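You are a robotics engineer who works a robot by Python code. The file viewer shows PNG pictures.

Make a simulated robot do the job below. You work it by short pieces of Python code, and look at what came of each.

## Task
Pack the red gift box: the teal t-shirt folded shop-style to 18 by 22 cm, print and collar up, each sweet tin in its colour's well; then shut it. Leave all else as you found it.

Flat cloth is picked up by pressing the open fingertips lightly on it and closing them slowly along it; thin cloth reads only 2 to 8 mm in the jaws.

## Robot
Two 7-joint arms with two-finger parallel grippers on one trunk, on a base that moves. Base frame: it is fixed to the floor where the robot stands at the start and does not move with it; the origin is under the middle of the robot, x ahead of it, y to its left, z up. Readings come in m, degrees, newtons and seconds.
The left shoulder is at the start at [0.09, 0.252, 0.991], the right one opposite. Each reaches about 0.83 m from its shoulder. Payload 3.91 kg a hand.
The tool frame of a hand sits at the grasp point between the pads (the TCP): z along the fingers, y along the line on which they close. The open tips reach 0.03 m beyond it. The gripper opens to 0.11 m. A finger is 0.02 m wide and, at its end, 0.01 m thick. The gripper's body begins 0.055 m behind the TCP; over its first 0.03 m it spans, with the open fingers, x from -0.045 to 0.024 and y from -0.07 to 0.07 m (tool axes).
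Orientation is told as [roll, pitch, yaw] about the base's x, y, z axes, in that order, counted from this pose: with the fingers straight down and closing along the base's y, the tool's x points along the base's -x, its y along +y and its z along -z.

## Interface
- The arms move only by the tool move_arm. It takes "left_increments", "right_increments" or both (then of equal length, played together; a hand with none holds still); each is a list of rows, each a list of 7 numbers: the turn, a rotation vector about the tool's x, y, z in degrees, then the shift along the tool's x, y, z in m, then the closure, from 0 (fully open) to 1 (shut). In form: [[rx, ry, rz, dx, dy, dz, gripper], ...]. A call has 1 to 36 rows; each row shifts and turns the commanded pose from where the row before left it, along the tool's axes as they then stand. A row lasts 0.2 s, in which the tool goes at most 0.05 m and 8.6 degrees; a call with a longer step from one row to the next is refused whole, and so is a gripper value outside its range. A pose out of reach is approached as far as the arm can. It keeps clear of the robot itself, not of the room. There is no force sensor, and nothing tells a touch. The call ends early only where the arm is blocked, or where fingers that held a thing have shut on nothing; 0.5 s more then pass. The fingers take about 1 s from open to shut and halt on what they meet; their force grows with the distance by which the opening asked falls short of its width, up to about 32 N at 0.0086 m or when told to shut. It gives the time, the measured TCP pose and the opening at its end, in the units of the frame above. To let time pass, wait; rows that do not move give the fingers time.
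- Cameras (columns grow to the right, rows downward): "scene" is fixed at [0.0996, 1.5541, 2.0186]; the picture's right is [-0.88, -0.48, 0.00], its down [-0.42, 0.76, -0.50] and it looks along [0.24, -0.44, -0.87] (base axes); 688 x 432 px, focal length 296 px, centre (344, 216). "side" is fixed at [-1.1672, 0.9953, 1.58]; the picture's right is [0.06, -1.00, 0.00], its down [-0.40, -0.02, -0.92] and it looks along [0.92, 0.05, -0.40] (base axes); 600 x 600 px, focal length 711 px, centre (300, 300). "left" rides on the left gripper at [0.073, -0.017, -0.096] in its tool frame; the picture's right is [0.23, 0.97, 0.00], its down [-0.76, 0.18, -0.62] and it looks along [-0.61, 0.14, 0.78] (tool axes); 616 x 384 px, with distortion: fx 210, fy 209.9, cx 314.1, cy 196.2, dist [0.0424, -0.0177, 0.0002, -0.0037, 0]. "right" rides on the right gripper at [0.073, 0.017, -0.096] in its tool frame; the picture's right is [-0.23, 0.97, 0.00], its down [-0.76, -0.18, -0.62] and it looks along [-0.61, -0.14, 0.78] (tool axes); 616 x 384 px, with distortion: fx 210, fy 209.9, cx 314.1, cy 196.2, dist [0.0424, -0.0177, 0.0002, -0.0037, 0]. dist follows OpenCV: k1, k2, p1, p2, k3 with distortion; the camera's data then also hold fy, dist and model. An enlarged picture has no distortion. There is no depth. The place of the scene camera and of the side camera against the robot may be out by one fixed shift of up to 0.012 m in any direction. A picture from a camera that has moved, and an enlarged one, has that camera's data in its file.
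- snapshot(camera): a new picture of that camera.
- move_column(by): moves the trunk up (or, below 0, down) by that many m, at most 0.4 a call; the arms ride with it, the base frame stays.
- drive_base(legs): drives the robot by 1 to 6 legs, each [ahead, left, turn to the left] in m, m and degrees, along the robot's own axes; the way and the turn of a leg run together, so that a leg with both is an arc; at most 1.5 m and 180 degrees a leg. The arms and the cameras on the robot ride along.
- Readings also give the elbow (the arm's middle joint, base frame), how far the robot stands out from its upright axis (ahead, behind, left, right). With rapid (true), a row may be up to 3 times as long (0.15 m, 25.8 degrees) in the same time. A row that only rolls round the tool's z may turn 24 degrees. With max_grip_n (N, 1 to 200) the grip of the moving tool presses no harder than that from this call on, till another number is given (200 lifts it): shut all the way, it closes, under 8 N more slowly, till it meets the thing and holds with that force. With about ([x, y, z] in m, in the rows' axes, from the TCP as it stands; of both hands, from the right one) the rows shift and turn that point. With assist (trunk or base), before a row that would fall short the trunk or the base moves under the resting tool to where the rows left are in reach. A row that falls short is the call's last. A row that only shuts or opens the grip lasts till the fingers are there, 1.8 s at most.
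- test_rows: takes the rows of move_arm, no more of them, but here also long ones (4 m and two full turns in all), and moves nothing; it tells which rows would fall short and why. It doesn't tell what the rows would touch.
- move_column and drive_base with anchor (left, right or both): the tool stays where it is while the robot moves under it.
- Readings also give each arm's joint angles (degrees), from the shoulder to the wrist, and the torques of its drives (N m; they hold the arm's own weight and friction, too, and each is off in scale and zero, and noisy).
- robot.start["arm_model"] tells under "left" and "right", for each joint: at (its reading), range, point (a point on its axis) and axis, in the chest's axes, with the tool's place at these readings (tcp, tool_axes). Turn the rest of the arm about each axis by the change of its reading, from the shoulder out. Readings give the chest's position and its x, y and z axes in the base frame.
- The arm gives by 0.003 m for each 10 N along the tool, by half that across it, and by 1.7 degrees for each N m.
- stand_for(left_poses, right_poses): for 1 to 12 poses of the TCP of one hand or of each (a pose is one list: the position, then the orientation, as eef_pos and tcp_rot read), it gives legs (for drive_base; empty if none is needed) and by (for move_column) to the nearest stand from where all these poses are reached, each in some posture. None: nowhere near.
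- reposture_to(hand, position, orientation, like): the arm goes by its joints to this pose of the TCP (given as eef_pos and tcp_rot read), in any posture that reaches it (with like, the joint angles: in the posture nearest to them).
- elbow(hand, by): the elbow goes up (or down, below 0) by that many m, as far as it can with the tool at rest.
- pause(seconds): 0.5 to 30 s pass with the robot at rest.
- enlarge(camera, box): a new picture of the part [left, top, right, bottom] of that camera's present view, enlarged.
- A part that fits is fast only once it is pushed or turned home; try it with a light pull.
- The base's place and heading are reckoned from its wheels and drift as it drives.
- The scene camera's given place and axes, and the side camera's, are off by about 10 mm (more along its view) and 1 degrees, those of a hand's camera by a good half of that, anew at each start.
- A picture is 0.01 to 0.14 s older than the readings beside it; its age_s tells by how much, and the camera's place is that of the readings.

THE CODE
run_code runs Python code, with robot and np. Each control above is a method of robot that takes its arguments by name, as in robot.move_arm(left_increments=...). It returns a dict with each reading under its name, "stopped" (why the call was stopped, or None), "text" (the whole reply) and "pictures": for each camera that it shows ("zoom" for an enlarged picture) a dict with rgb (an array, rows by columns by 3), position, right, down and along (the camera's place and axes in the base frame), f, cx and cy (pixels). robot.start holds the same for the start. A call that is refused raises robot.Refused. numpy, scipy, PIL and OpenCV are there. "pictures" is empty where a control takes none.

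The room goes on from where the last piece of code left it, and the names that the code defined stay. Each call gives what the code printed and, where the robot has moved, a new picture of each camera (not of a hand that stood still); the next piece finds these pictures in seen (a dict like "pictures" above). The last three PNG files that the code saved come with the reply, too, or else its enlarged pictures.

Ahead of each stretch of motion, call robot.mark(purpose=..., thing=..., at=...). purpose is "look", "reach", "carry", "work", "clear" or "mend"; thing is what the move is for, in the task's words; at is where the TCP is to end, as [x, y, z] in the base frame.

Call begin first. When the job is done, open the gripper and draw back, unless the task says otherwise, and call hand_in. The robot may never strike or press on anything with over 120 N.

Request:
begin()

```text
The code runs in /workdir/runs/start0.
time: 0.0
left_eef_pos: [0.2388, 0.7096, 1.008]
left_tcp_rot: [-0.1, 0.0, -0.3]
left_gripper_width: 0.11
left_joint angles: [74.3, 127.2, -41.9, 81.6, 117.9, -96.3, -31.6]
left_joint torques: [0.03, 15.34, 4.1, -1.8, 0.08, 0.06, -0.04]
left_elbow: [-0.007, 0.5289, 1.15]
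right_eef_pos: [0.449, -0.3445, 0.976]
right_tcp_rot: [-0.2, -0.2, 0.0]
right_gripper_width: 0.11
right_joint angles: [12.4, 124.2, 37.9, 111.6, 121.9, -86.9, 38.8]
right_joint torques: [14.02, 6.51, 4.82, -5.69, -0.03, -0.03, 0.03]
right_elbow: [0.1927, -0.5169, 1.167]
trunk travel left (down, up): [-0.25, 0.265]
robot x, y, heading: [0.0054, -0.0011, 0.2]
stands out: [0.5, 0.32, 0.78, 0.6]
chest position: [0.0733, 0.0001, 1.0025]
chest axes: [[0.8067, 0.0, -0.591], [0.0, 1.0, 0.0], [0.591, 0.0, 0.8067]]
at 0 s; pictures: scene, right, left, side
```

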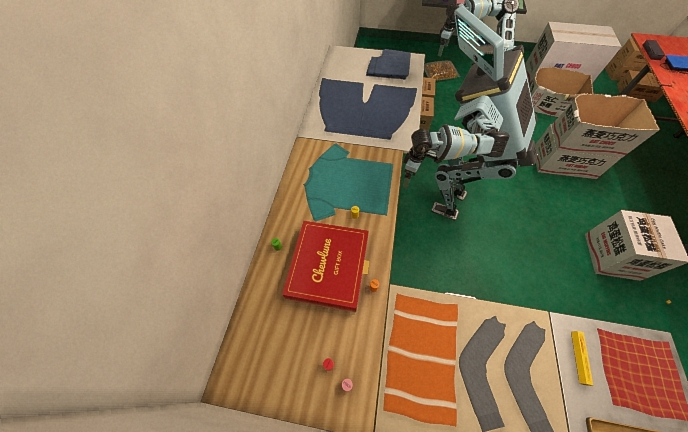

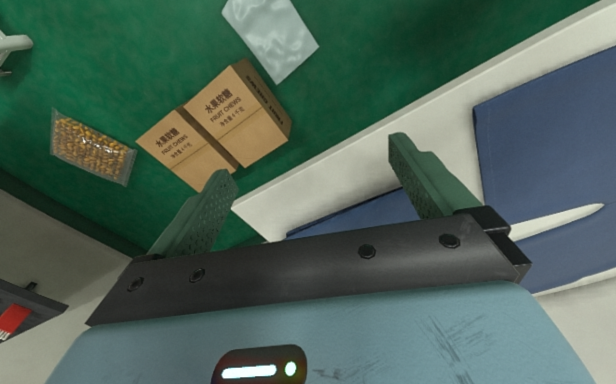

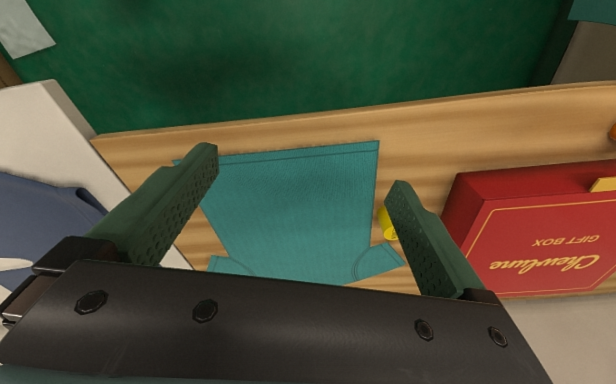

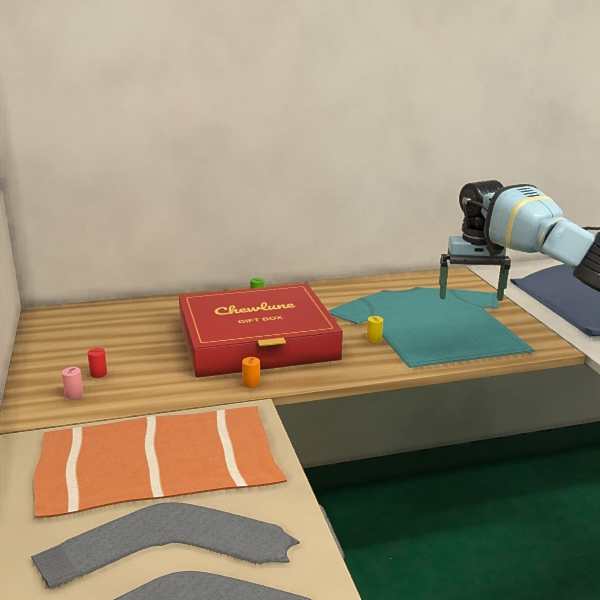

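```python
import numpy as np, cv2
from PIL import Image
print(robot.start.keys())
print(robot.start['arm_model'])
print(robot.start['text'])
for k,v in robot.start['pictures'].items():
    print(k,{a:b for a,b in v.items() if a!='rgb'})
z1=robot.enlarge(camera='scene',box=[260,125,420,325])
z2=robot.enlarge(camera='side',box=[310,250,560,390])
z3=robot.enlarge(camera='side',box=[150,260,400,410])
for i,z in enumerate((z1,z2,z3)):
    p=z['pictures']['zoom']; print({a:b for a,b in p.items() if a!='rgb'},p['rgb'].shape)
```

```text
dict_keys(['stopped', 'text', 'time', 'left_eef_pos', 'left_tcp_rot', 'left_gripper_width', 'left_joint angles', 'left_joint torques', 'left_elbow', 'right_eef_pos', 'right_tcp_rot', 'right_gripper_width', 'right_joint angles', 'right_joint torques', 'right_elbow', 'trunk travel left (down, up)', 'robot x, y, heading', 'stands out', 'chest position', 'chest axes', 'pictures', 'arm_model'])
{'left': {'at': [74.31, 127.18, -41.9, 81.56, 117.92, -96.35, -31.56], 'range': [[-66.0, 170.0], [-23.0, 147.0], [-147.0, 147.0], [2.0, 144.0], [-164.0, 164.0], [-115.0, 115.0], [-172.0, 172.0]], 'point': [[0.02, 0.182, 0.0], [0.02, 0.252, 0.0], [-0.0381, 0.3315, 0.0163], [-0.1522, 0.5293, 0.0716], [-0.1117, 0.6019, 0.1319], [0.0179, 0.7097, 0.2553], [0.0504, 0.7096, 0.2109]], 'axis': [[0.0, -1.0, 0.0], [0.2704, 0.0, 0.9627], [0.5818, -0.7967, -0.1634], [0.3903, 0.4498, -0.8033], [-0.6204, -0.5162, -0.5905], [0.4183, -0.8546, 0.3076], [-0.5907, 0.0012, 0.8069]], 'slides': [False, False, False, False, False, False, False], 'tcp': [0.1302, 0.7095, 0.102], 'tool_axes': [[-0.8068, 0.0049, -0.5907], [0.0047, 1.0, 0.0019], [0.5907, -0.0012, -0.8069]]}, 'right': {'at': [12.41, 124.24, 37.92, 111.64, 121.93, -86.93, 38.83], 'range': [[-66.0, 170.0], [-23.0, 147.0], [-147.0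, 147.0], [2.0, 144.0], [-164.0, 164.0], [-115.0, 115.0], [-172.0, 172.0]], 'point': [[0.02, -0.182, 0.0], [0.02, -0.252, 0.0], [0.0079, -0.3345, 0.0549], [-0.0004, -0.5167, 0.2029], [0.0683, -0.4744, 0.2665], [0.2061, -0.3436, 0.3534], [0.2387, -0.3438, 0.3091]], 'axis': [[0.0, -1.0, 0.0], [-0.9766, 0.0, -0.2149], [-0.1209, -0.8267, 0.5495], [-0.7403, 0.4439, 0.5048], [0.6593, 0.6262, 0.4162], [0.5031, -0.7787, 0.3749], [0.5934, -0.0042, -0.8049]], 'slides': [False, False, False, False, False, False, False], 'tcp': [0.3188, -0.3444, 0.2005], 'tool_axes': [[-0.8049, -0.0005, -0.5934], [0.0021, 1.0, -0.0036], [0.5934, -0.0042, -0.8049]]}}
time: 0.0
left_eef_pos: [0.2388, 0.7096, 1.008]
left_tcp_rot: [-0.1, 0.0, -0.3]
left_gripper_width: 0.11
left_joint angles: [74.3, 127.2, -41.9, 81.6, 117.9, -96.3, -31.6]
left_joint torques: [0.03, 15.34, 4.1, -1.8, 0.08, 0.06, -0.04]
left_elbow: [-0.007, 0.5289, 1.15]
right_eef_pos: [0.449, -0.3445, 0.976]
right_tcp_rot: [-0.2, -0.2, 0.0]
right_gripper_width: 0.11
right_joint angles: [12.4, 124.2, 37.9, 111.6, 121.9, -86.9, 38.8]
right_joint torques: [14.02, 6.51, 4.82, -5.69, -0.03, -0.03, 0.03]
right_elbow: [0.1927, -0.5169, 1.167]
trunk travel left (down, up): [-0.25, 0.265]
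robot x, y, heading: [0.0054, -0.0011, 0.2]
stands out: [0.5, 0.32, 0.78, 0.6]
chest position: [0.0733, 0.0001, 1.0025]
chest axes: [[0.8067, 0.0, -0.591], [0.0, 1.0, 0.0], [0.591, 0.0, 0.8067]]
scene {'position': array([0.0996, 1.5541, 2.0186]), 'right': array([-0.8751, -0.4839,  0.    ]), 'down': array([-0.4192,  0.758 , -0.4997]), 'along': array([ 0.2418, -0.4373, -0.8662]), 'f': 295.5, 'cx': 344.0, 'cy': 216.0, 'age_s': 0.12}
right {'position': array([ 0.376 , -0.3265,  1.0711]), 'right': array([ 0.2249,  0.9744, -0.0037]), 'down': array([ 0.7613, -0.1735,  0.6247]), 'along': array([ 0.608 , -0.1433, -0.7809]), 'f': 210.0, 'cx': 314.1, 'cy': 196.2, 'fy': 209.9, 'dist': array([ 0.0424, -0.0177,  0.0002, -0.0037,  0.    ]), 'model': 'radial', 'age_s': 0.016}
left {'position': array([0.1647, 0.6922, 1.1039]), 'right': array([-2.241e-01,  9.745e-01, -7.000e-04]), 'down': array([0.7634, 0.176 , 0.6215]), 'along': array([ 0.6059,  0.1387, -0.7834]), 'f': 210.0, 'cx': 314.1, 'cy': 196.2, 'fy': 209.9, 'dist': array([ 0.0424, -0.0177,  0.0002, -0.0037,  0.    ]), 'model': 'radial', 'age_s': 0.025}
side {'position': array([-1.1672,  0.9953,  1.58  ]), 'right': array([ 0.0563, -0.9984,  0.    ]), 'down': array([-0.3972, -0.0224, -0.9175]), 'along': array([ 0.916 ,  0.0516, -0.3978]), 'f': 711.3, 'cx': 300.0, 'cy': 300.0, 'age_s': 0.107}
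{'position': array([0.0996, 1.5541, 2.0186]), 'right': array([-0.8751, -0.4839,  0.    ]), 'down': array([-0.4192,  0.758 , -0.4997]), 'along': array([ 0.2418, -0.4373, -0.8662]), 'f': 638.2, 'cx': 352.6, 'cy': 196.6, 'age_s': 0.12} (432, 688, 3)
{'position': array([-1.1672,  0.9953,  1.58  ]), 'right': array([ 0.0563, -0.9984,  0.    ]), 'down': array([-0.3972, -0.0224, -0.9175]), 'along': array([ 0.916 ,  0.0516, -0.3978]), 'f': 1707.1, 'cx': -24.0, 'cy': 252.0, 'age_s': 0.107} (600, 600, 3)
{'position': array([-1.1672,  0.9953,  1.58  ]), 'right': array([ 0.0563, -0.9984,  0.    ]), 'down': array([-0.3972, -0.0224, -0.9175]), 'along': array([ 0.916 ,  0.0516, -0.3978]), 'f': 1707.1, 'cx': 360.0, 'cy': 216.0, 'age_s': 0.107} (600, 600, 3)
at 0 s; pictures: 002_zoom.png, 003_zoom.png, 004_zoom.png
```

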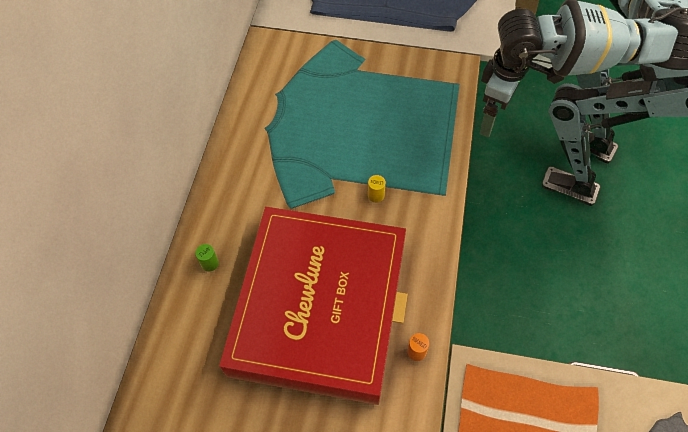

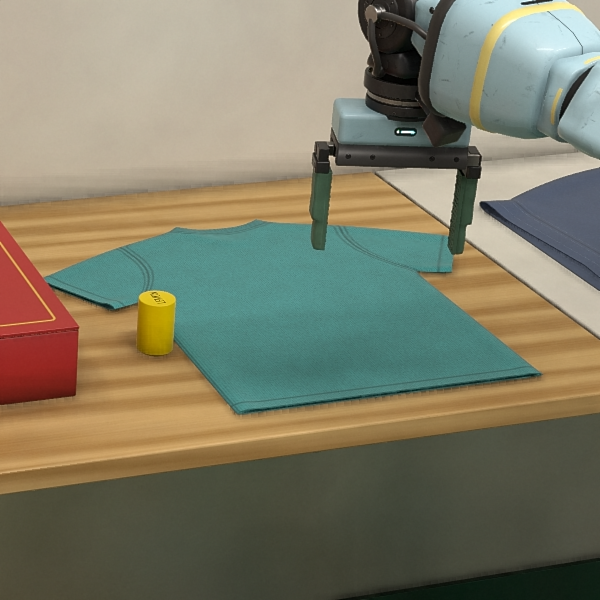

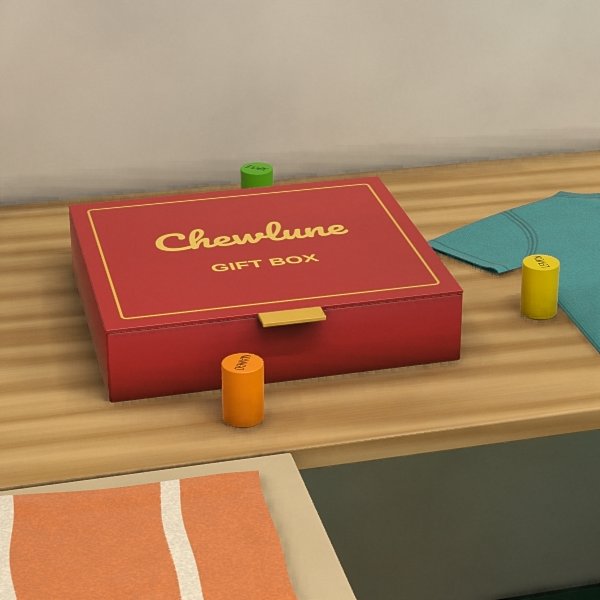

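```python
import os
def ray(p,u,v):
    if 'dist' in p and p.get('dist') is not None:
        K=np.array([[p['f'],0,p['cx']],[0,p.get('fy',p['f']),p['cy']],[0,0,1.]])
        x,y=cv2.undistortPoints(np.array([[[u,v]]],float),K,np.array(p['dist'],float)).ravel()
    else:
        x,y=(u-p['cx'])/p['f'],(v-p['cy'])/p['f']
    d=np.array(p['along'])+x*np.array(p['right'])+y*np.array(p['down'])
    return np.array(p['position']),d/np.linalg.norm(d)
def onz(p,u,v,z):
    o,d=ray(p,u,v); return o+d*(z-o[2])/d[2]
def tri(*obs):
    A=np.zeros((3,3));b=np.zeros(3);R=[]
    for p,u,v in obs:
        o,d=ray(p,u,v);M=np.eye(3)-np.outer(d,d);A+=M;b+=M@o;R.append((o,M))
    X=np.linalg.solve(A,b)
    return X,[float(np.linalg.norm(M@(X-o))) for o,M in R]
def proj(p,X):
    X=np.atleast_2d(X)-np.array(p['position'])
    c=np.stack([X@p['right'],X@p['down'],X@p['along']],1)
    x,y=c[:,0]/c[:,2],c[:,1]/c[:,2]
    if p.get('dist') is not None:
        k1,k2,p1,p2,k3=p['dist'];r2=x*x+y*y;s=1+k1*r2+k2*r2*r2+k3*r2**3
        x,y=x*s+2*p1*x*y+p2*(r2+2*x*x),y*s+p1*(r2+2*y*y)+2*p2*x*y
    return np.stack([x*p['f']+p['cx'],y*p.get('fy',p['f'])+p['cy']],1)
def zoom(cam,box):
    return robot.enlarge(camera=cam,box=list(box))['pictures']['zoom']
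def save(img,name,s=1):
    if isinstance(img,dict): img=img['rgb']
    im=Image.fromarray(np.asarray(img).astype(np.uint8))
    if s!=1: im=im.resize((int(im.width*s),int(im.height*s)),Image.LANCZOS)
    im.save(name)
np.set_printoptions(precision=4,suppress=True)
S0=robot.start['pictures']
Z1=z1['pictures']['zoom'];Z2=z2['pictures']['zoom'];Z3=z3['pictures']['zoom']
pts={'hemL':((446,194),(238,413),(379,141)),'hemR':((459,84),(542,375),None),
'collarL':((265,128),(173,229),None),'collarR':((277,94),(260,220),None),
'slvL_out':((290,208),(44,278),None),'slvL_in':((335,193),(116,309),None),
'slvR_out':((334,40),(452,236),None),'slvR_in':((364,59),(453,272),None),'yellowtop':((376.5,181.5),(156.5,298),None)}
for k,(a,b,c) in pts.items():
    print(k,tri((Z1,*a),(Z2,*b)))
    if c: print('   ',tri((Z1,*a),(Z2,*b),(S0['left'],*c)))
pts={'boxFL':((380,397),(106,331)),'boxFR':((405,228),(463,291)),'boxBR':((265,208),(379,177)),'boxBL':((221,366),(69,207)),
'orange':((419.5,341),(242.5,361)),'green':((205,250),(257,167)),'tabL':((403,322),(264,324)),'tabR':((407,294),(326,317))}
for k,(a,b) in pts.items():
    print(k,tri((Z1,*a),(Z3,*b)))
A=zoom('scene',[295,135,405,225]); save(A,'a.png',1.5)
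B=zoom('scene',[265,215,390,315]); save(B,'b.png',1.5)
C=zoom('left',[150,110,450,300]); save(C,'c.png',1.5)
```

```text
hemL (array([0.2632, 0.8297, 0.7979]), [0.002011214096490393, 0.0020112140964902003])
    (array([0.2702, 0.8253, 0.7926]), [0.007216098760727748, 0.0029088455201033664, 0.006557660424505666])
hemR (array([0.3684, 0.5215, 0.7913]), [0.0035048878541257497, 0.0035048878541257835])
collarL (array([0.7132, 0.8698, 0.7967]), [0.0035203212755418882, 0.0035203212755421614])
collarR (array([0.7446, 0.7663, 0.796 ]), [0.006092311371459792, 0.006092311371459635])
slvL_out (array([0.5474, 1.0232, 0.802 ]), [0.007296088053962875, 0.007296088053962748])
slvL_in (array([0.4805, 0.9434, 0.799 ]), [0.005270821014429052, 0.005270821014429052])
slvR_out (array([0.7112, 0.5443, 0.7946]), [0.005486181563899562, 0.005486181563899494])
slvR_in (array([0.6136, 0.5618, 0.7917]), [0.0051389539863637935, 0.005138953986363474])
yellowtop (array([0.3996, 0.9041, 0.8516]), [0.003120257910154757, 0.003120257910155038])
boxFL (array([0.1822, 1.3038, 0.8742]), [0.004259634436719792, 0.004259634436719996])
boxFR (array([0.2934, 0.9827, 0.8686]), [0.0034336338257835407, 0.003433633825783863])
boxBR (array([0.5674, 1.0781, 0.8703]), [0.006779187521282901, 0.00677918752128304])
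boxBL (array([0.4565, 1.3951, 0.8765]), [0.0032523779035515668, 0.0032523779035519952])
orange (array([0.1657, 1.1768, 0.8572]), [0.001912792304360729, 0.0019127923043610984])
green (array([0.6236, 1.2162, 0.8585]), [0.0031832112062418964, 0.0031832112062422533])
tabL (array([0.2079, 1.1629, 0.8724]), [0.003057042874637785, 0.003057042874637899])
tabR (array([0.2264, 1.1084, 0.8713]), [0.0037907880283595563, 0.003790788028360023])
at 0 s; pictures: a.png, b.png, c.png
```

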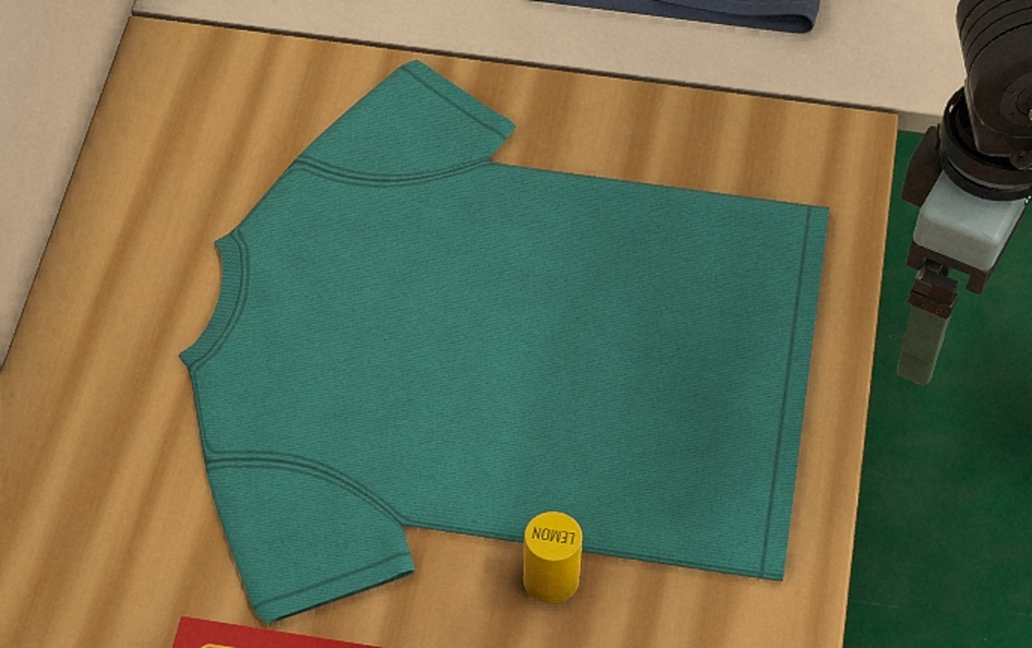

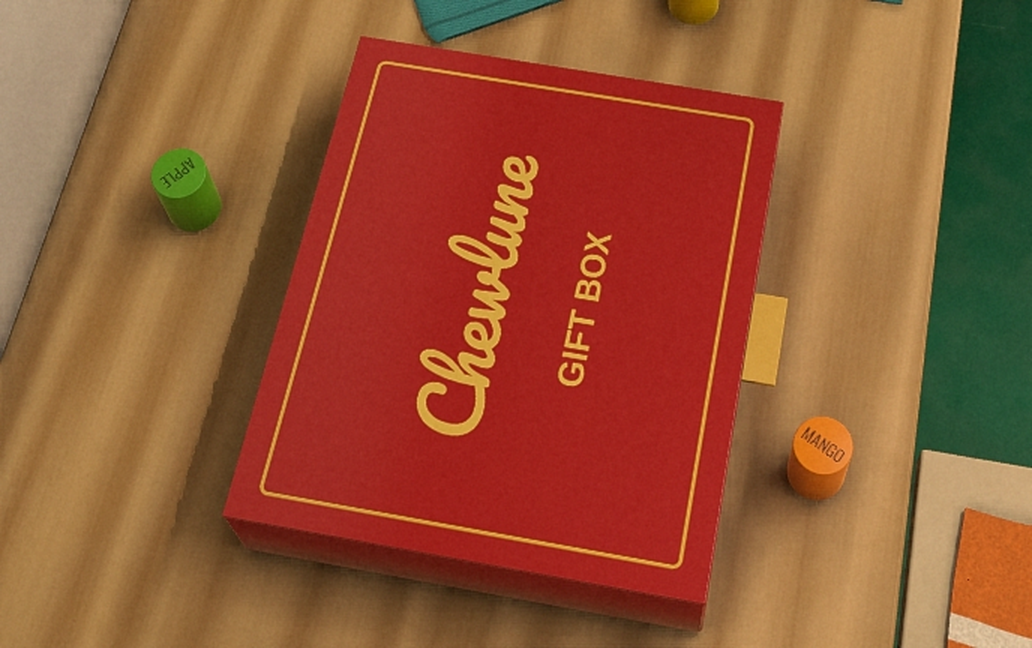

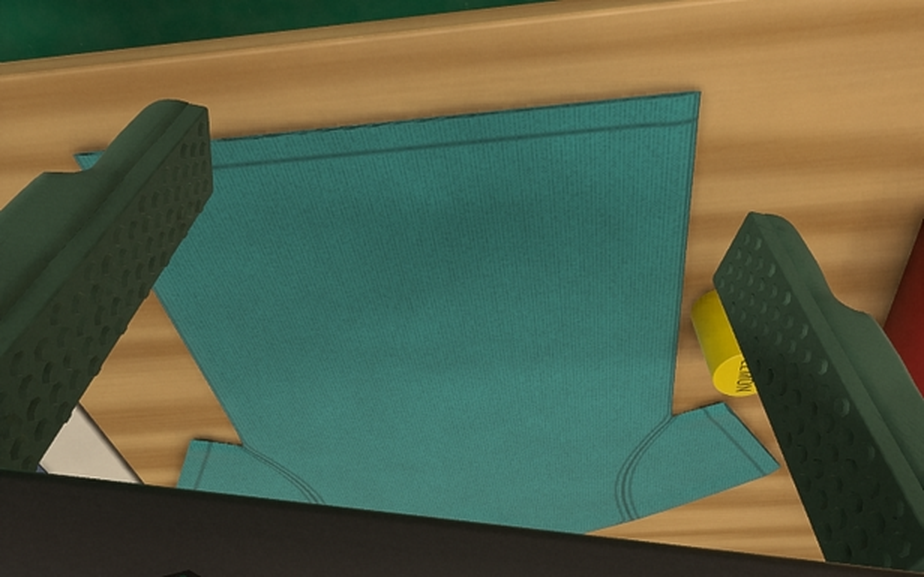

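```python
TH=np.radians(19.0)
U=np.array([np.cos(TH),np.sin(TH),0]);W=np.array([-np.sin(TH),np.cos(TH),0]);Zv=np.array([0,0,1.])
def T(p): p=np.asarray(p); return np.array([p@U,p@W,p[2]])
def Bf(u,w,z): return u*U+w*W+z*Zv
def ortho(p,z,u0,u1,w0,w1,res=0.001,grid=0.05):
    us=np.arange(u1,u0,-res);ws=np.arange(w1,w0,-res)
    uu,ww=np.meshgrid(us,ws,indexing='ij')
    X=uu[...,None]*U+ww[...,None]*W+z*Zv
    px=proj(p,X.reshape(-1,3)).reshape(len(us),len(ws),2).astype(np.float32)
    im=cv2.remap(np.ascontiguousarray(p['rgb']),px[...,0]-0.5*HALF,px[...,1]-0.5*HALF,cv2.INTER_CUBIC)
    if grid:
        ov=im.copy()
        for g in np.arange(np.ceil(u0/grid)*grid,u1,grid):
            r=int(round((u1-g)/res));cv2.line(ov,(0,r),(im.shape[1],r),(255,255,255),1)
        for g in np.arange(np.ceil(w0/grid)*grid,w1,grid):
            c=int(round((w1-g)/res));cv2.line(ov,(c,0),(c,im.shape[0]),(255,255,255),1)
        im=cv2.addWeighted(ov,0.3,im,0.7,0)
        for g in np.arange(np.ceil(u0/grid)*grid,u1,grid):
            r=int(round((u1-g)/res));cv2.putText(im,f'{g:.2f}',(2,r-2),0,0.4,(255,255,0),1)
        for g in np.arange(np.ceil(w0/grid)*grid,w1,grid):
            c=int(round((w1-g)/res));cv2.putText(im,f'{g:.2f}',(c+2,12),0,0.4,(255,255,0),1)
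    return im
HALF=0
save(ortho(S0['scene'],0.795,-0.6,1.3,-0.6,2.0,0.002,0.1),'a.png')
A=zoom('scene',[400,0,600,230]); save(A,'b.png',1.5)
B=zoom('scene',[380,150,688,345]); save(B,'c.png',1.5)
```

```text
at 0 s; pictures: a.png, b.png, c.png
```

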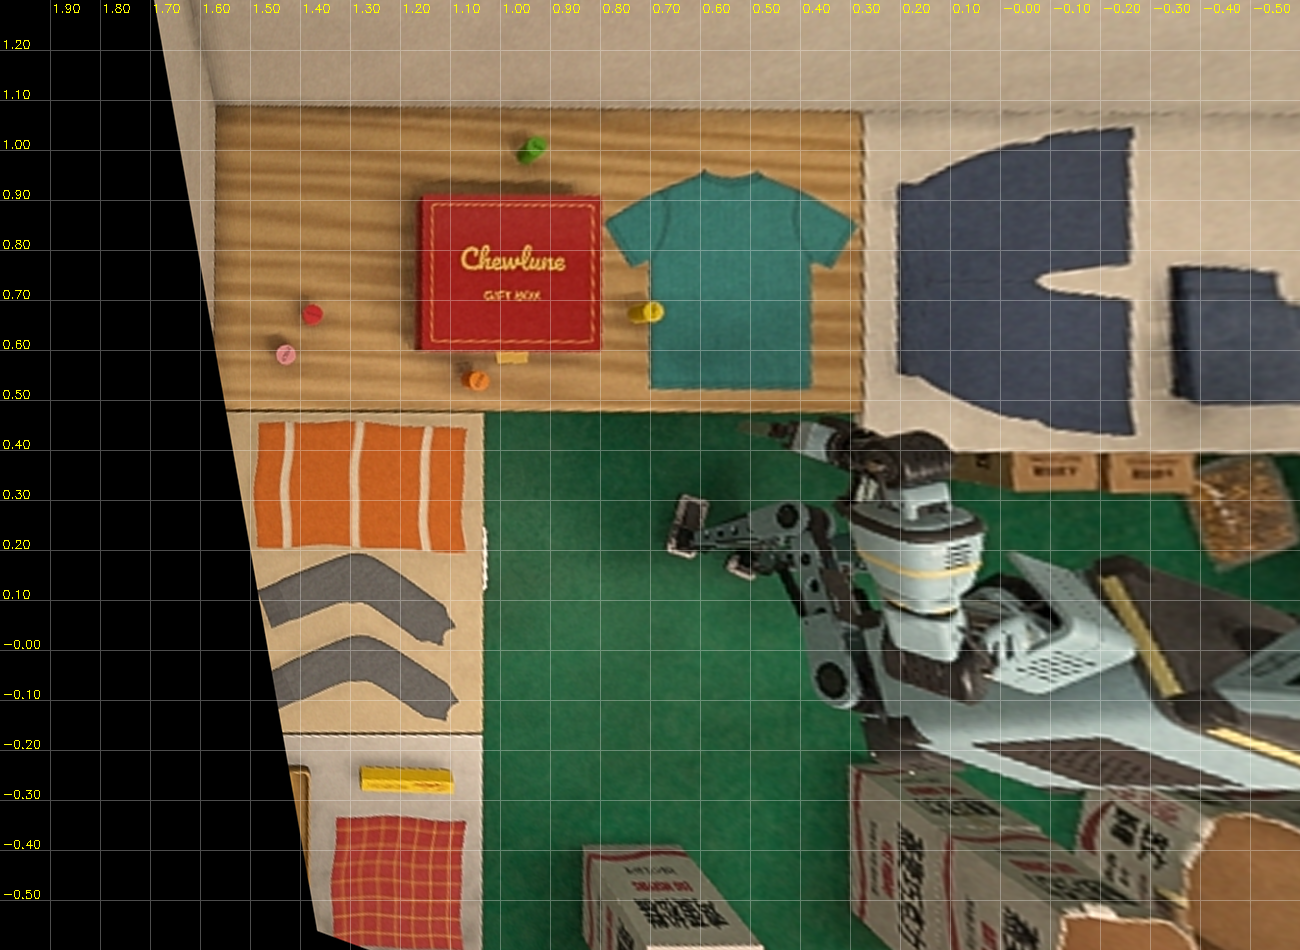

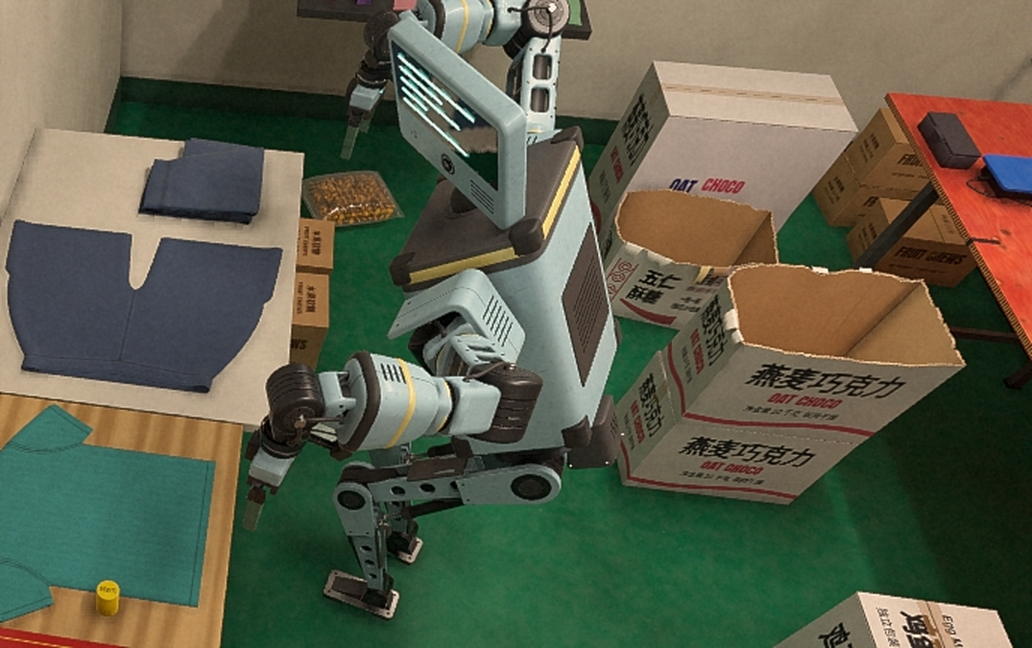

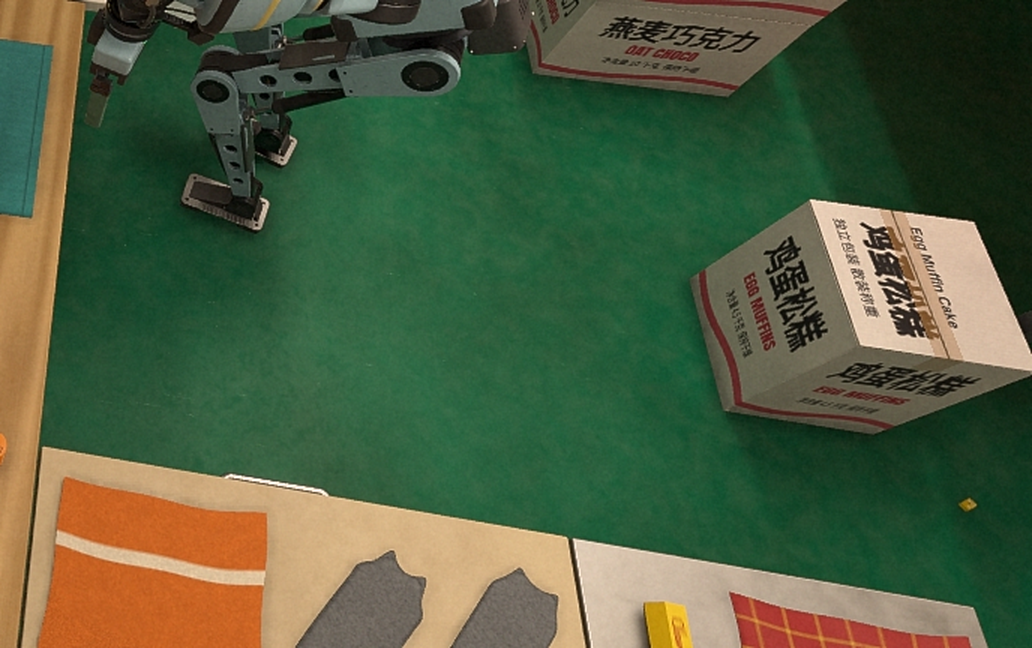

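```python
A=zoom('side',[325,280,425,380]); save(A,'a.png',1.5)
B=zoom('side',[165,275,285,395]); save(B,'b.png',1.5)
C=zoom('scene',[265,265,380,335]); save(C,'c.png',1.5)
import inspect
print([m for m in dir(robot) if not m.startswith('_')])
```

```text
['Refused', 'start']
at 0 s; pictures: a.png, b.png, c.png
```

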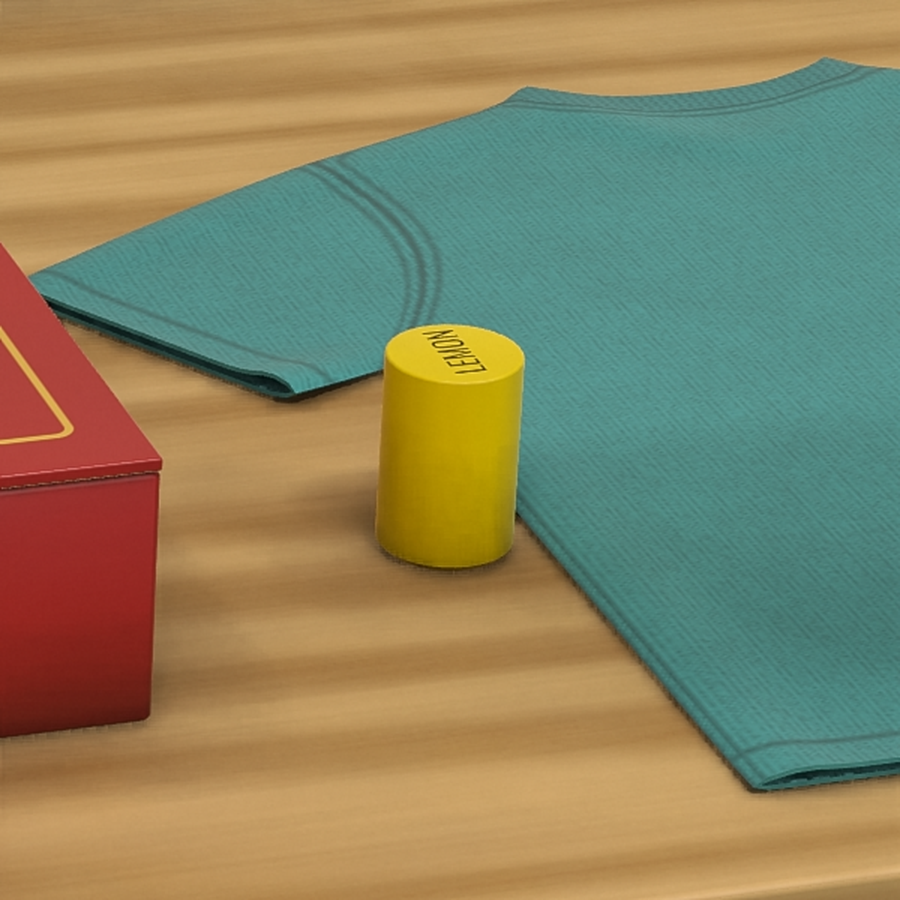

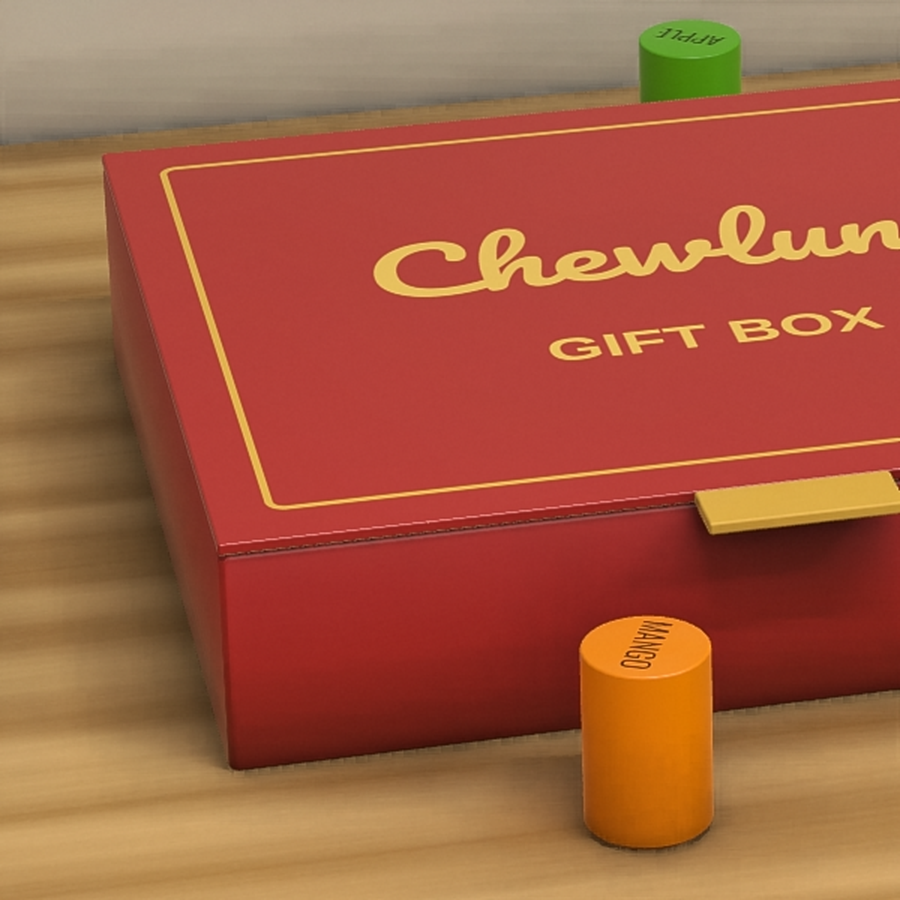

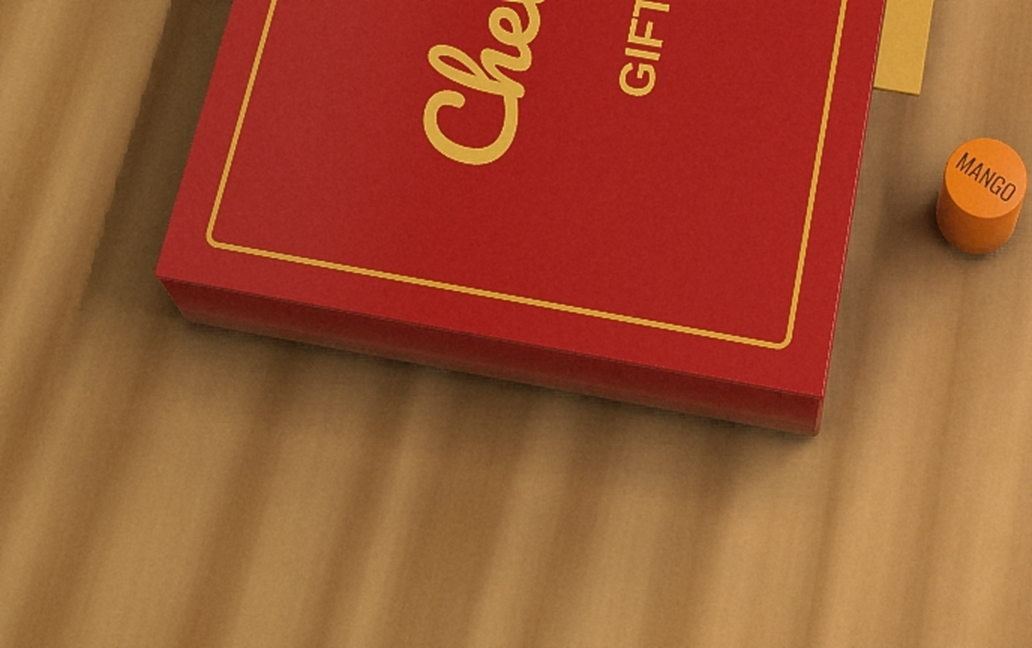

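```python
from scipy.spatial.transform import Rotation as Rot, Slerp
from scipy.optimize import least_squares
R0=np.diag([-1.,1,-1])
def rpy2R(r): return Rot.from_euler('xyz',r,degrees=True).as_matrix()@R0
def R2rpy(R): return Rot.from_matrix(R@R0.T).as_euler('xyz',degrees=True)
AM=robot.start['arm_model']
def fk(side,q):
    m=AM[side];R=np.eye(3);t=np.zeros(3);P=[];Ax=[]
    for i in range(7):
        a=np.array(m['axis'][i]);a/=np.linalg.norm(a);p=np.array(m['point'][i])
        P.append(R@p+t);Ax.append(R@a)
        Ri=Rot.from_rotvec(a*np.radians(q[i]-m['at'][i])).as_matrix()
        t=R@(p-Ri@p)+t;R=R@Ri
    return R@np.array(m['tcp'])+t,R@np.array(m['tool_axes']).T,np.array(P),np.array(Ax)
st=robot.start
Cc=np.array(st['chest axes']).T;cp=np.array(st['chest position'])
for s in('left','right'):
    p,R,P,_=fk(s,st[s+'_joint angles']);print(cp+Cc@p,R2rpy(Cc@R),cp+P@Cc.T)
# orientation in table frame: yaw, then lean of fingers forward (+u) and to the left (+w)
RT=np.stack([U,W,Zv],1)
def ori(yaw=0,fwd=0,left=0):
    return RT@Rot.from_euler('x',left,degrees=True).as_matrix()@Rot.from_euler('y',-fwd,degrees=True).as_matrix()@Rot.from_euler('z',yaw,degrees=True).as_matrix()@R0
print(T(ori(0,30,0)[:,2]),T(ori(0,0,30)[:,2]))
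def pose(u,w,z,*a): return list(map(float,Bf(u,w,z)))+list(map(float,R2rpy(ori(*a))))
def show(r,keys=None):
    print(r['text'] if 'text' in r else r)
Lp=[pose(.545,.39,.825),pose(.545,.52,.825),pose(.85,.78,.825),pose(.85,.48,.825,0,0,-20),pose(.94,.61,.825,90)]
Rp=[pose(.85,.30,.825),pose(.85,.6,.825,0,0,20),pose(.545,.69,.825),pose(.545,.56,.825),pose(.94,.47,.825,-90)]
r=robot.stand_for(left_poses=Lp,right_poses=Rp);print(r)
r=robot.stand_for(left_poses=[pose(.99,.95,.84,0,25),pose(.59,1.45,.84),pose(.67,1.4,.84),pose(.58,1.0,.87,90,60),pose(.95,1.0,1.15,90,60)]);print(r)
```

```text
[0.2387 0.7096 1.0078] [-0.0178  0.0146 -0.3418] [[ 0.0894  0.1821  0.9907]
 [ 0.0894  0.2521  0.9907]
 [ 0.0522  0.3316  1.0382]
 [-0.0072  0.5293  1.1503]
 [ 0.0612  0.6019  1.175 ]
 [ 0.2387  0.7096  1.1979]
 [ 0.2387  0.7096  1.1428]]
[ 0.4492 -0.3446  0.9757] [-0.1998 -0.2051 -0.0015] [[ 0.0894 -0.1819  0.9907]
 [ 0.0894 -0.2519  0.9907]
 [ 0.1121 -0.3344  1.0421]
 [ 0.1929 -0.5167  1.1662]
 [ 0.2859 -0.4746  1.1769]
 [ 0.4486 -0.3439  1.1657]
 [ 0.4487 -0.3441  1.1107]]
[ 0.5   -0.    -0.866] [-0.     0.5   -0.866]
{'stopped': None, 'text': 'legs: None\nby: None', 'legs': None, 'by': None, 'pictures': {}}
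{'stopped': None, 'text': 'legs: [[0.15, 0.825, 0.0]]\nby: 0.2', 'legs': [[0.15, 0.825, 0.0]], 'by': 0.2, 'pictures': {}}
at 0 s; pictures: scene, side
```

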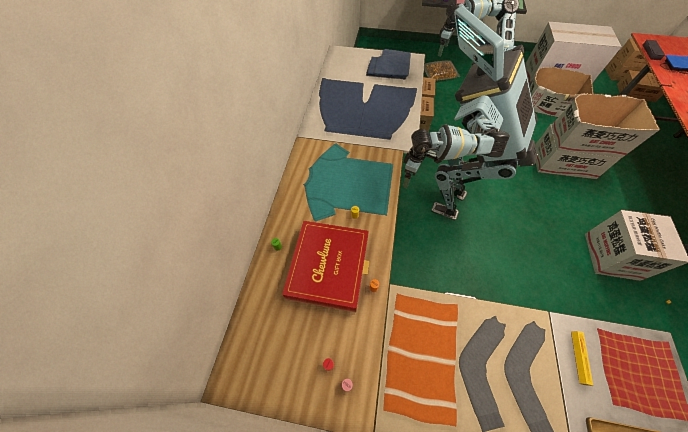

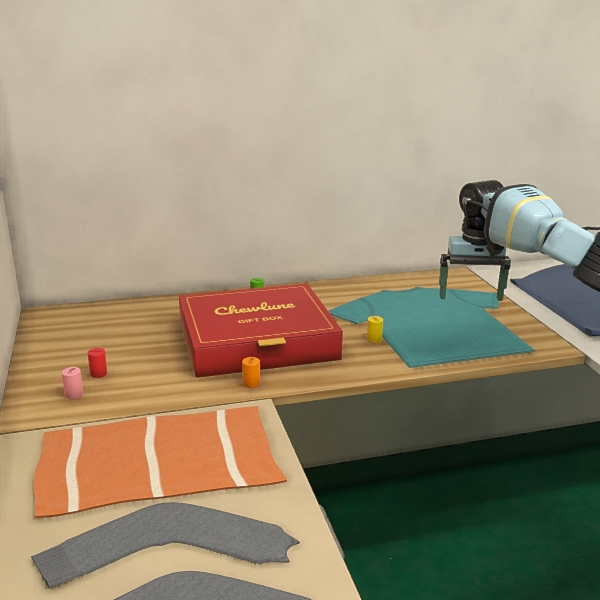

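```python
def rel(x,y,z,yaw=0,fwd=0,left=0):
    return [x,y,z]+list(map(float,R2rpy(RT.T@ori(yaw,fwd,left))))
for nm,kw in dict(
 Lcross=dict(left_poses=[rel(.3,-.15,.825)]),
 Lcross2=dict(left_poses=[rel(.3,-.15,.825,-30)]),
 Lcross3=dict(left_poses=[rel(.3,-.15,.825,0,20,0)]),
 Lmid=dict(left_poses=[rel(.3,0,.825)]),
 Lfar=dict(left_poses=[rel(.6,.24,.825),rel(.6,-.06,.825,0,0,-20)]),
 Lcol=dict(left_poses=[rel(.69,.07,.825,90)]),
 Lcol2=dict(left_poses=[rel(.69,.07,.825,-90)]),
 Lcol3=dict(left_poses=[rel(.69,.07,.825,-90,20,-10)]),
 Lall=dict(left_poses=[rel(.3,-.15,.825),rel(.3,0,.825),rel(.6,.24,.825),rel(.6,-.06,.825,0,0,-20),rel(.69,.07,.825,-90,20,-10)]),
 ).items():
    print(nm,robot.stand_for(**kw)['text'].replace('\n',' '))
def row_to(p0,Ra,p1,Rb,g):
    return list(map(float,np.degrees(Rot.from_matrix(Ra.T@Rb).as_rotvec())))+list(map(float,Ra.T@(np.array(p1)-p0)))+[float(g)]
p0=np.array(st['left_eef_pos']);Ra=rpy2R(st['left_tcp_rot'])
seq=[rel(.4,.3,.9),rel(.3,0,.825),rel(.3,-.1,.825),rel(.3,-.15,.825),rel(.3,-.25,.825)]
rows=[]
for s in seq:
    Rb=rpy2R(s[3:]);rows.append(row_to(p0,Ra,s[:3],Rb,0));p0=np.array(s[:3]);Ra=Rb
r=robot.test_rows(left_increments=rows);print({k:v for k,v in r.items() if k!='pictures'})
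```

```text
Lcross legs: [] by: 0.1
Lcross2 legs: [] by: 0.1
Lcross3 legs: [] by: 0.1
Lmid legs: [] by: 0.0
Lfar legs: [[0.075, 0.0, 0.0]] by: 0.0
Lcol legs: [[0.15, 0.0, 0.0]] by: 0.0
Lcol2 legs: [[0.15, 0.0, 0.0]] by: 0.0
Lcol3 legs: [[0.075, 0.0, 0.0]] by: 0.0
Lall legs: [[0.0, 0.0, -15.0]] by: 0.0
{'stopped': None, 'text': 'left hand would fall short: row 2, 3, 4, 5 (row 2: joint 2 at its end (1 is at the shoulder); short by 0.113 m and 0.0 degrees; no clear posture reaches the last pose from here; it does with the base -0.071 m ahead and -0.071 to the left and the trunk moved by 0.15; with assist the robot looks for a place from which the rows are in reach)', 'left hand would fall short': 'row 2, 3, 4, 5 (row 2: joint 2 at its end (1 is at the shoulder); short by 0.113 m and 0.0 degrees; no clear posture reaches the last pose from here; it does with the base -0.071 m ahead and -0.071 to the left and the trunk moved by 0.15; with assist the robot looks for a place from which the rows are in reach)'}
at 0 s; pictures: scene, side
```

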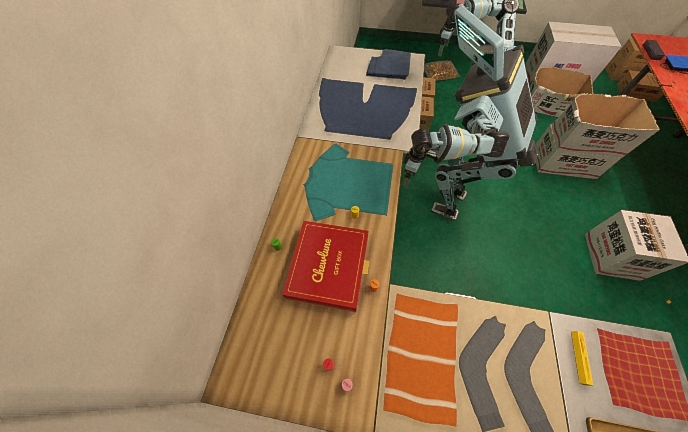

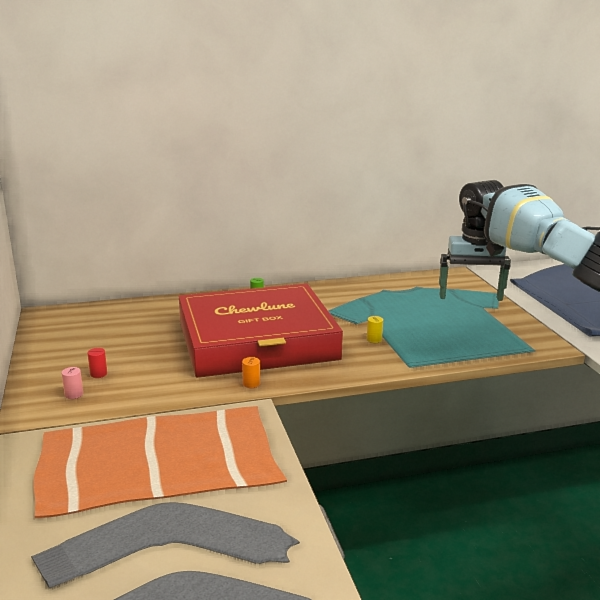

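```python
A=zoom('scene',[400,0,600,230])
def ony(p,u,v,y):
    o,d=ray(p,u,v);return o+d*(y-o[1])/d[1]
for nm,(u,v,y) in dict(hip=(535,485,.17),knee=(352,497,.17),ankle=(378,597,.14),toe=(325,578,.16),topfront=(405,275,.17),topback=(535,237,.17),botback=(600,455,.15),botfront=(470,440,.15),headtopL=(515,112,.17),headbotL=(517,225,.17),headtopR=(400,22,-.17)).items():
    print(nm,ony(A,u/1.5,v/1.5,y))
print('toe floor',onz(A,325/1.5,578/1.5,0.0),onz(A,392/1.5,617/1.5,0.0))
for nm,(u,v) in dict(c1=(625,484),c2=(790,503),sm=(318,368)).items(): print(nm,T(onz(A,u/1.5,v/1.5,0)))
save(ortho(S0['scene'],0.0,-1.2,1.0,-0.8,1.6,0.002,0.1),'a.png')
save(zoom('side',[260,340,600,600]),'b.png',1.5)
```

```text
hip [-0.2021  0.17    0.6756]
knee [0.1162 0.17   0.436 ]
ankle [-0.0577  0.14    0.0684]
toe [0.0904 0.16   0.0795]
topfront [0.1953 0.17   1.0295]
topback [0.0291 0.17   1.1643]
botback [-0.2687  0.15    0.7855]
botfront [-0.0494  0.15    0.7078]
headtopL [0.137  0.17   1.3314]
headbotL [0.0623 0.17   1.1743]
headtopR [ 0.3927 -0.17    1.2541]
toe floor [0.09   0.1029 0.    ] [-0.1184  0.1339  0.    ]
c1 [-0.778 -0.434  0.   ]
c2 [-1.2578 -0.4445  0.    ]
sm [ 0.1632 -0.7689  0.    ]
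at 0 s; pictures: a.png, b.png
```

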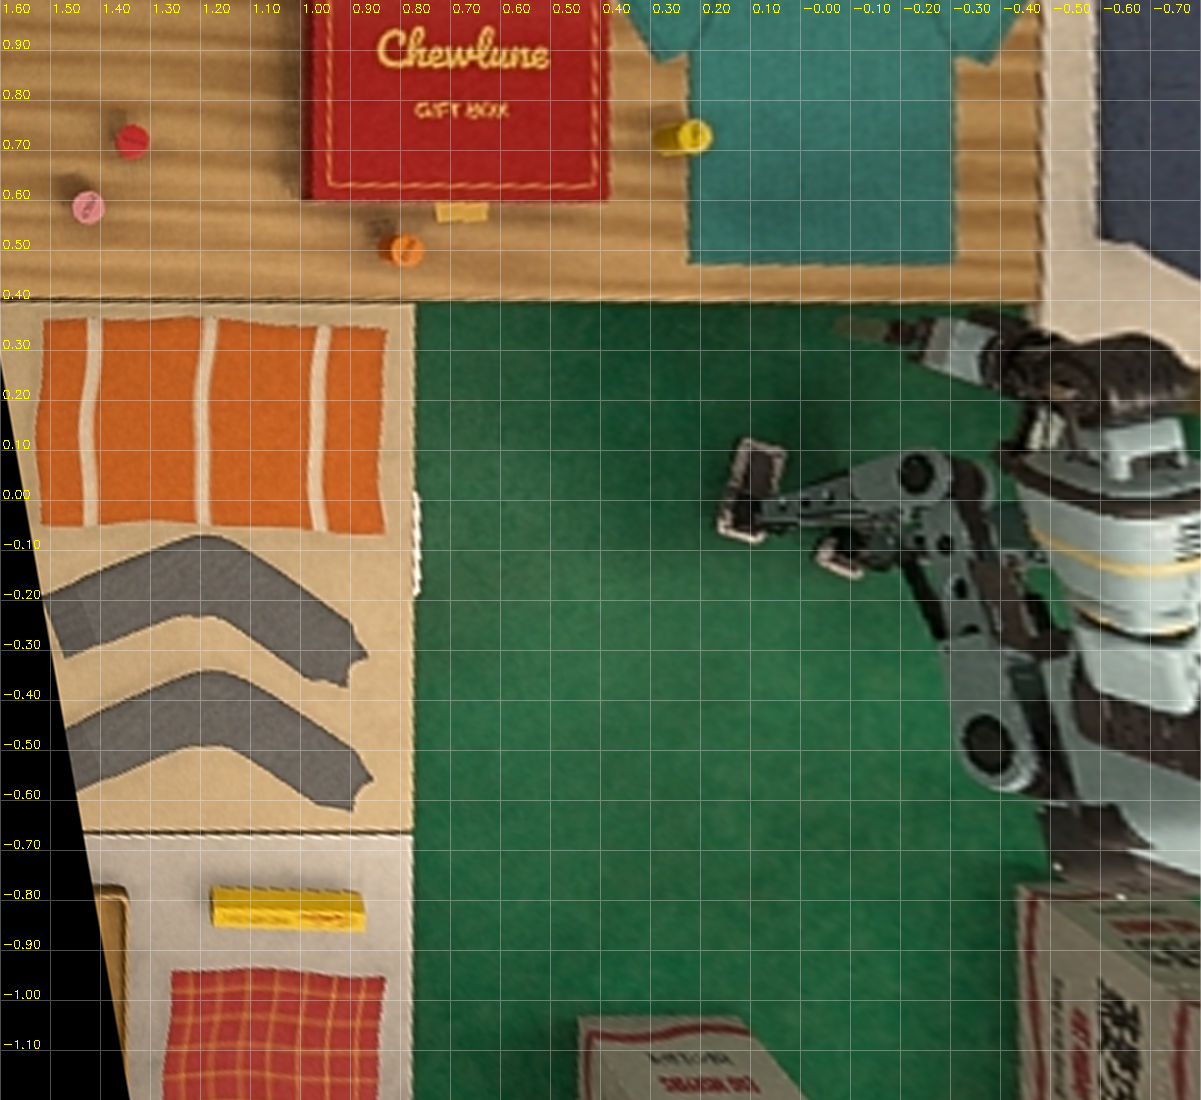

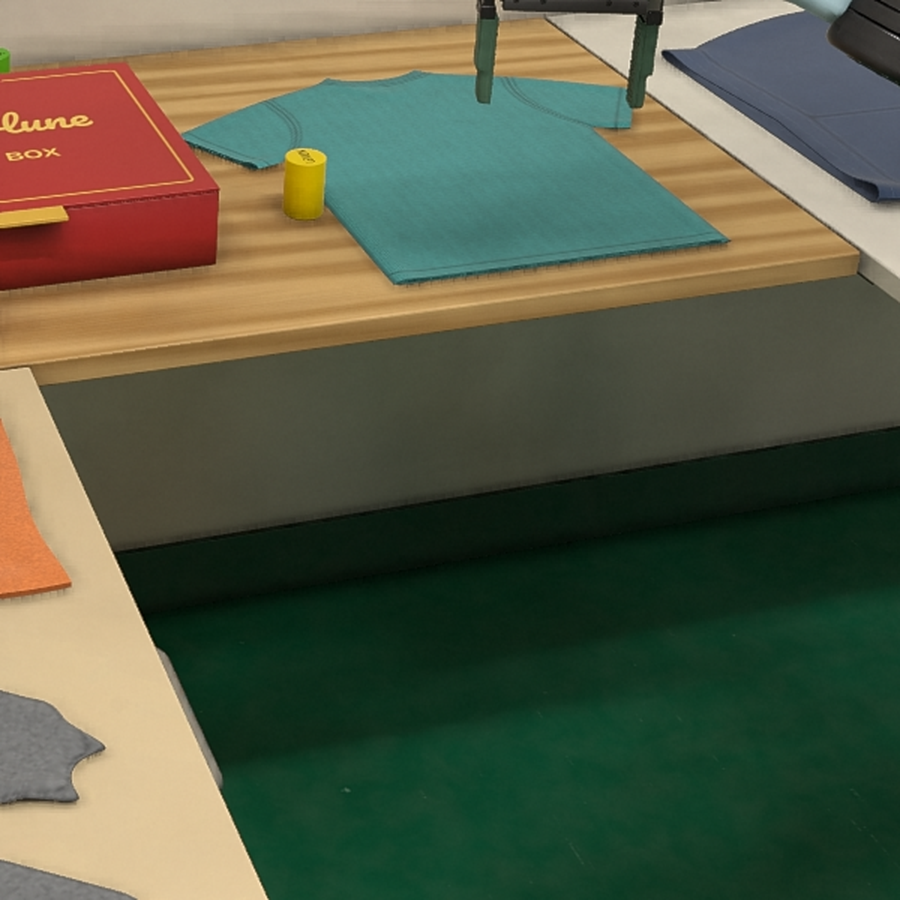

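```python
robot.mark(purpose='reach',thing='teal t-shirt',at=[0.39,0.53,0.83])
r=robot.move_column(by=0.15);print(r['text']);last=r
```

```text
time: 2.4
left_eef_pos: [0.239, 0.7096, 1.1568]
left_tcp_rot: [-0.2, 0.0, -0.3]
left_gripper_width: 0.11
left_joint angles: [72.4, 115.4, -32.8, 78.5, 104.9, -108.3, -25.7]
left_joint torques: [1.39, 14.69, 4.93, -0.96, 0.08, -0.15, -0.03]
left_elbow: [-0.01, 0.56, 1.244]
right_eef_pos: [0.4495, -0.3441, 1.1252]
right_tcp_rot: [-0.2, -0.2, 0.0]
right_gripper_width: 0.11
right_joint angles: [3.5, 131.4, 32.1, 105.8, 126.5, -82.2, 33.2]
right_joint torques: [15.78, 5.87, 4.62, -6.65, -0.02, -0.11, -0.1]
right_elbow: [0.1791, -0.4909, 1.339]
trunk travel left (down, up): [-0.4, 0.115]
robot x, y, heading: [0.0054, -0.0011, 0.2]
stands out: [0.5, 0.29, 0.78, 0.57]
chest position: [0.0461, 0.0001, 1.1453]
chest axes: [[0.8923, 0.0, -0.4515], [0.0, 1.0, -0.0001], [0.4515, 0.0001, 0.8923]]
at 2 s; pictures: scene, right, left, side
```

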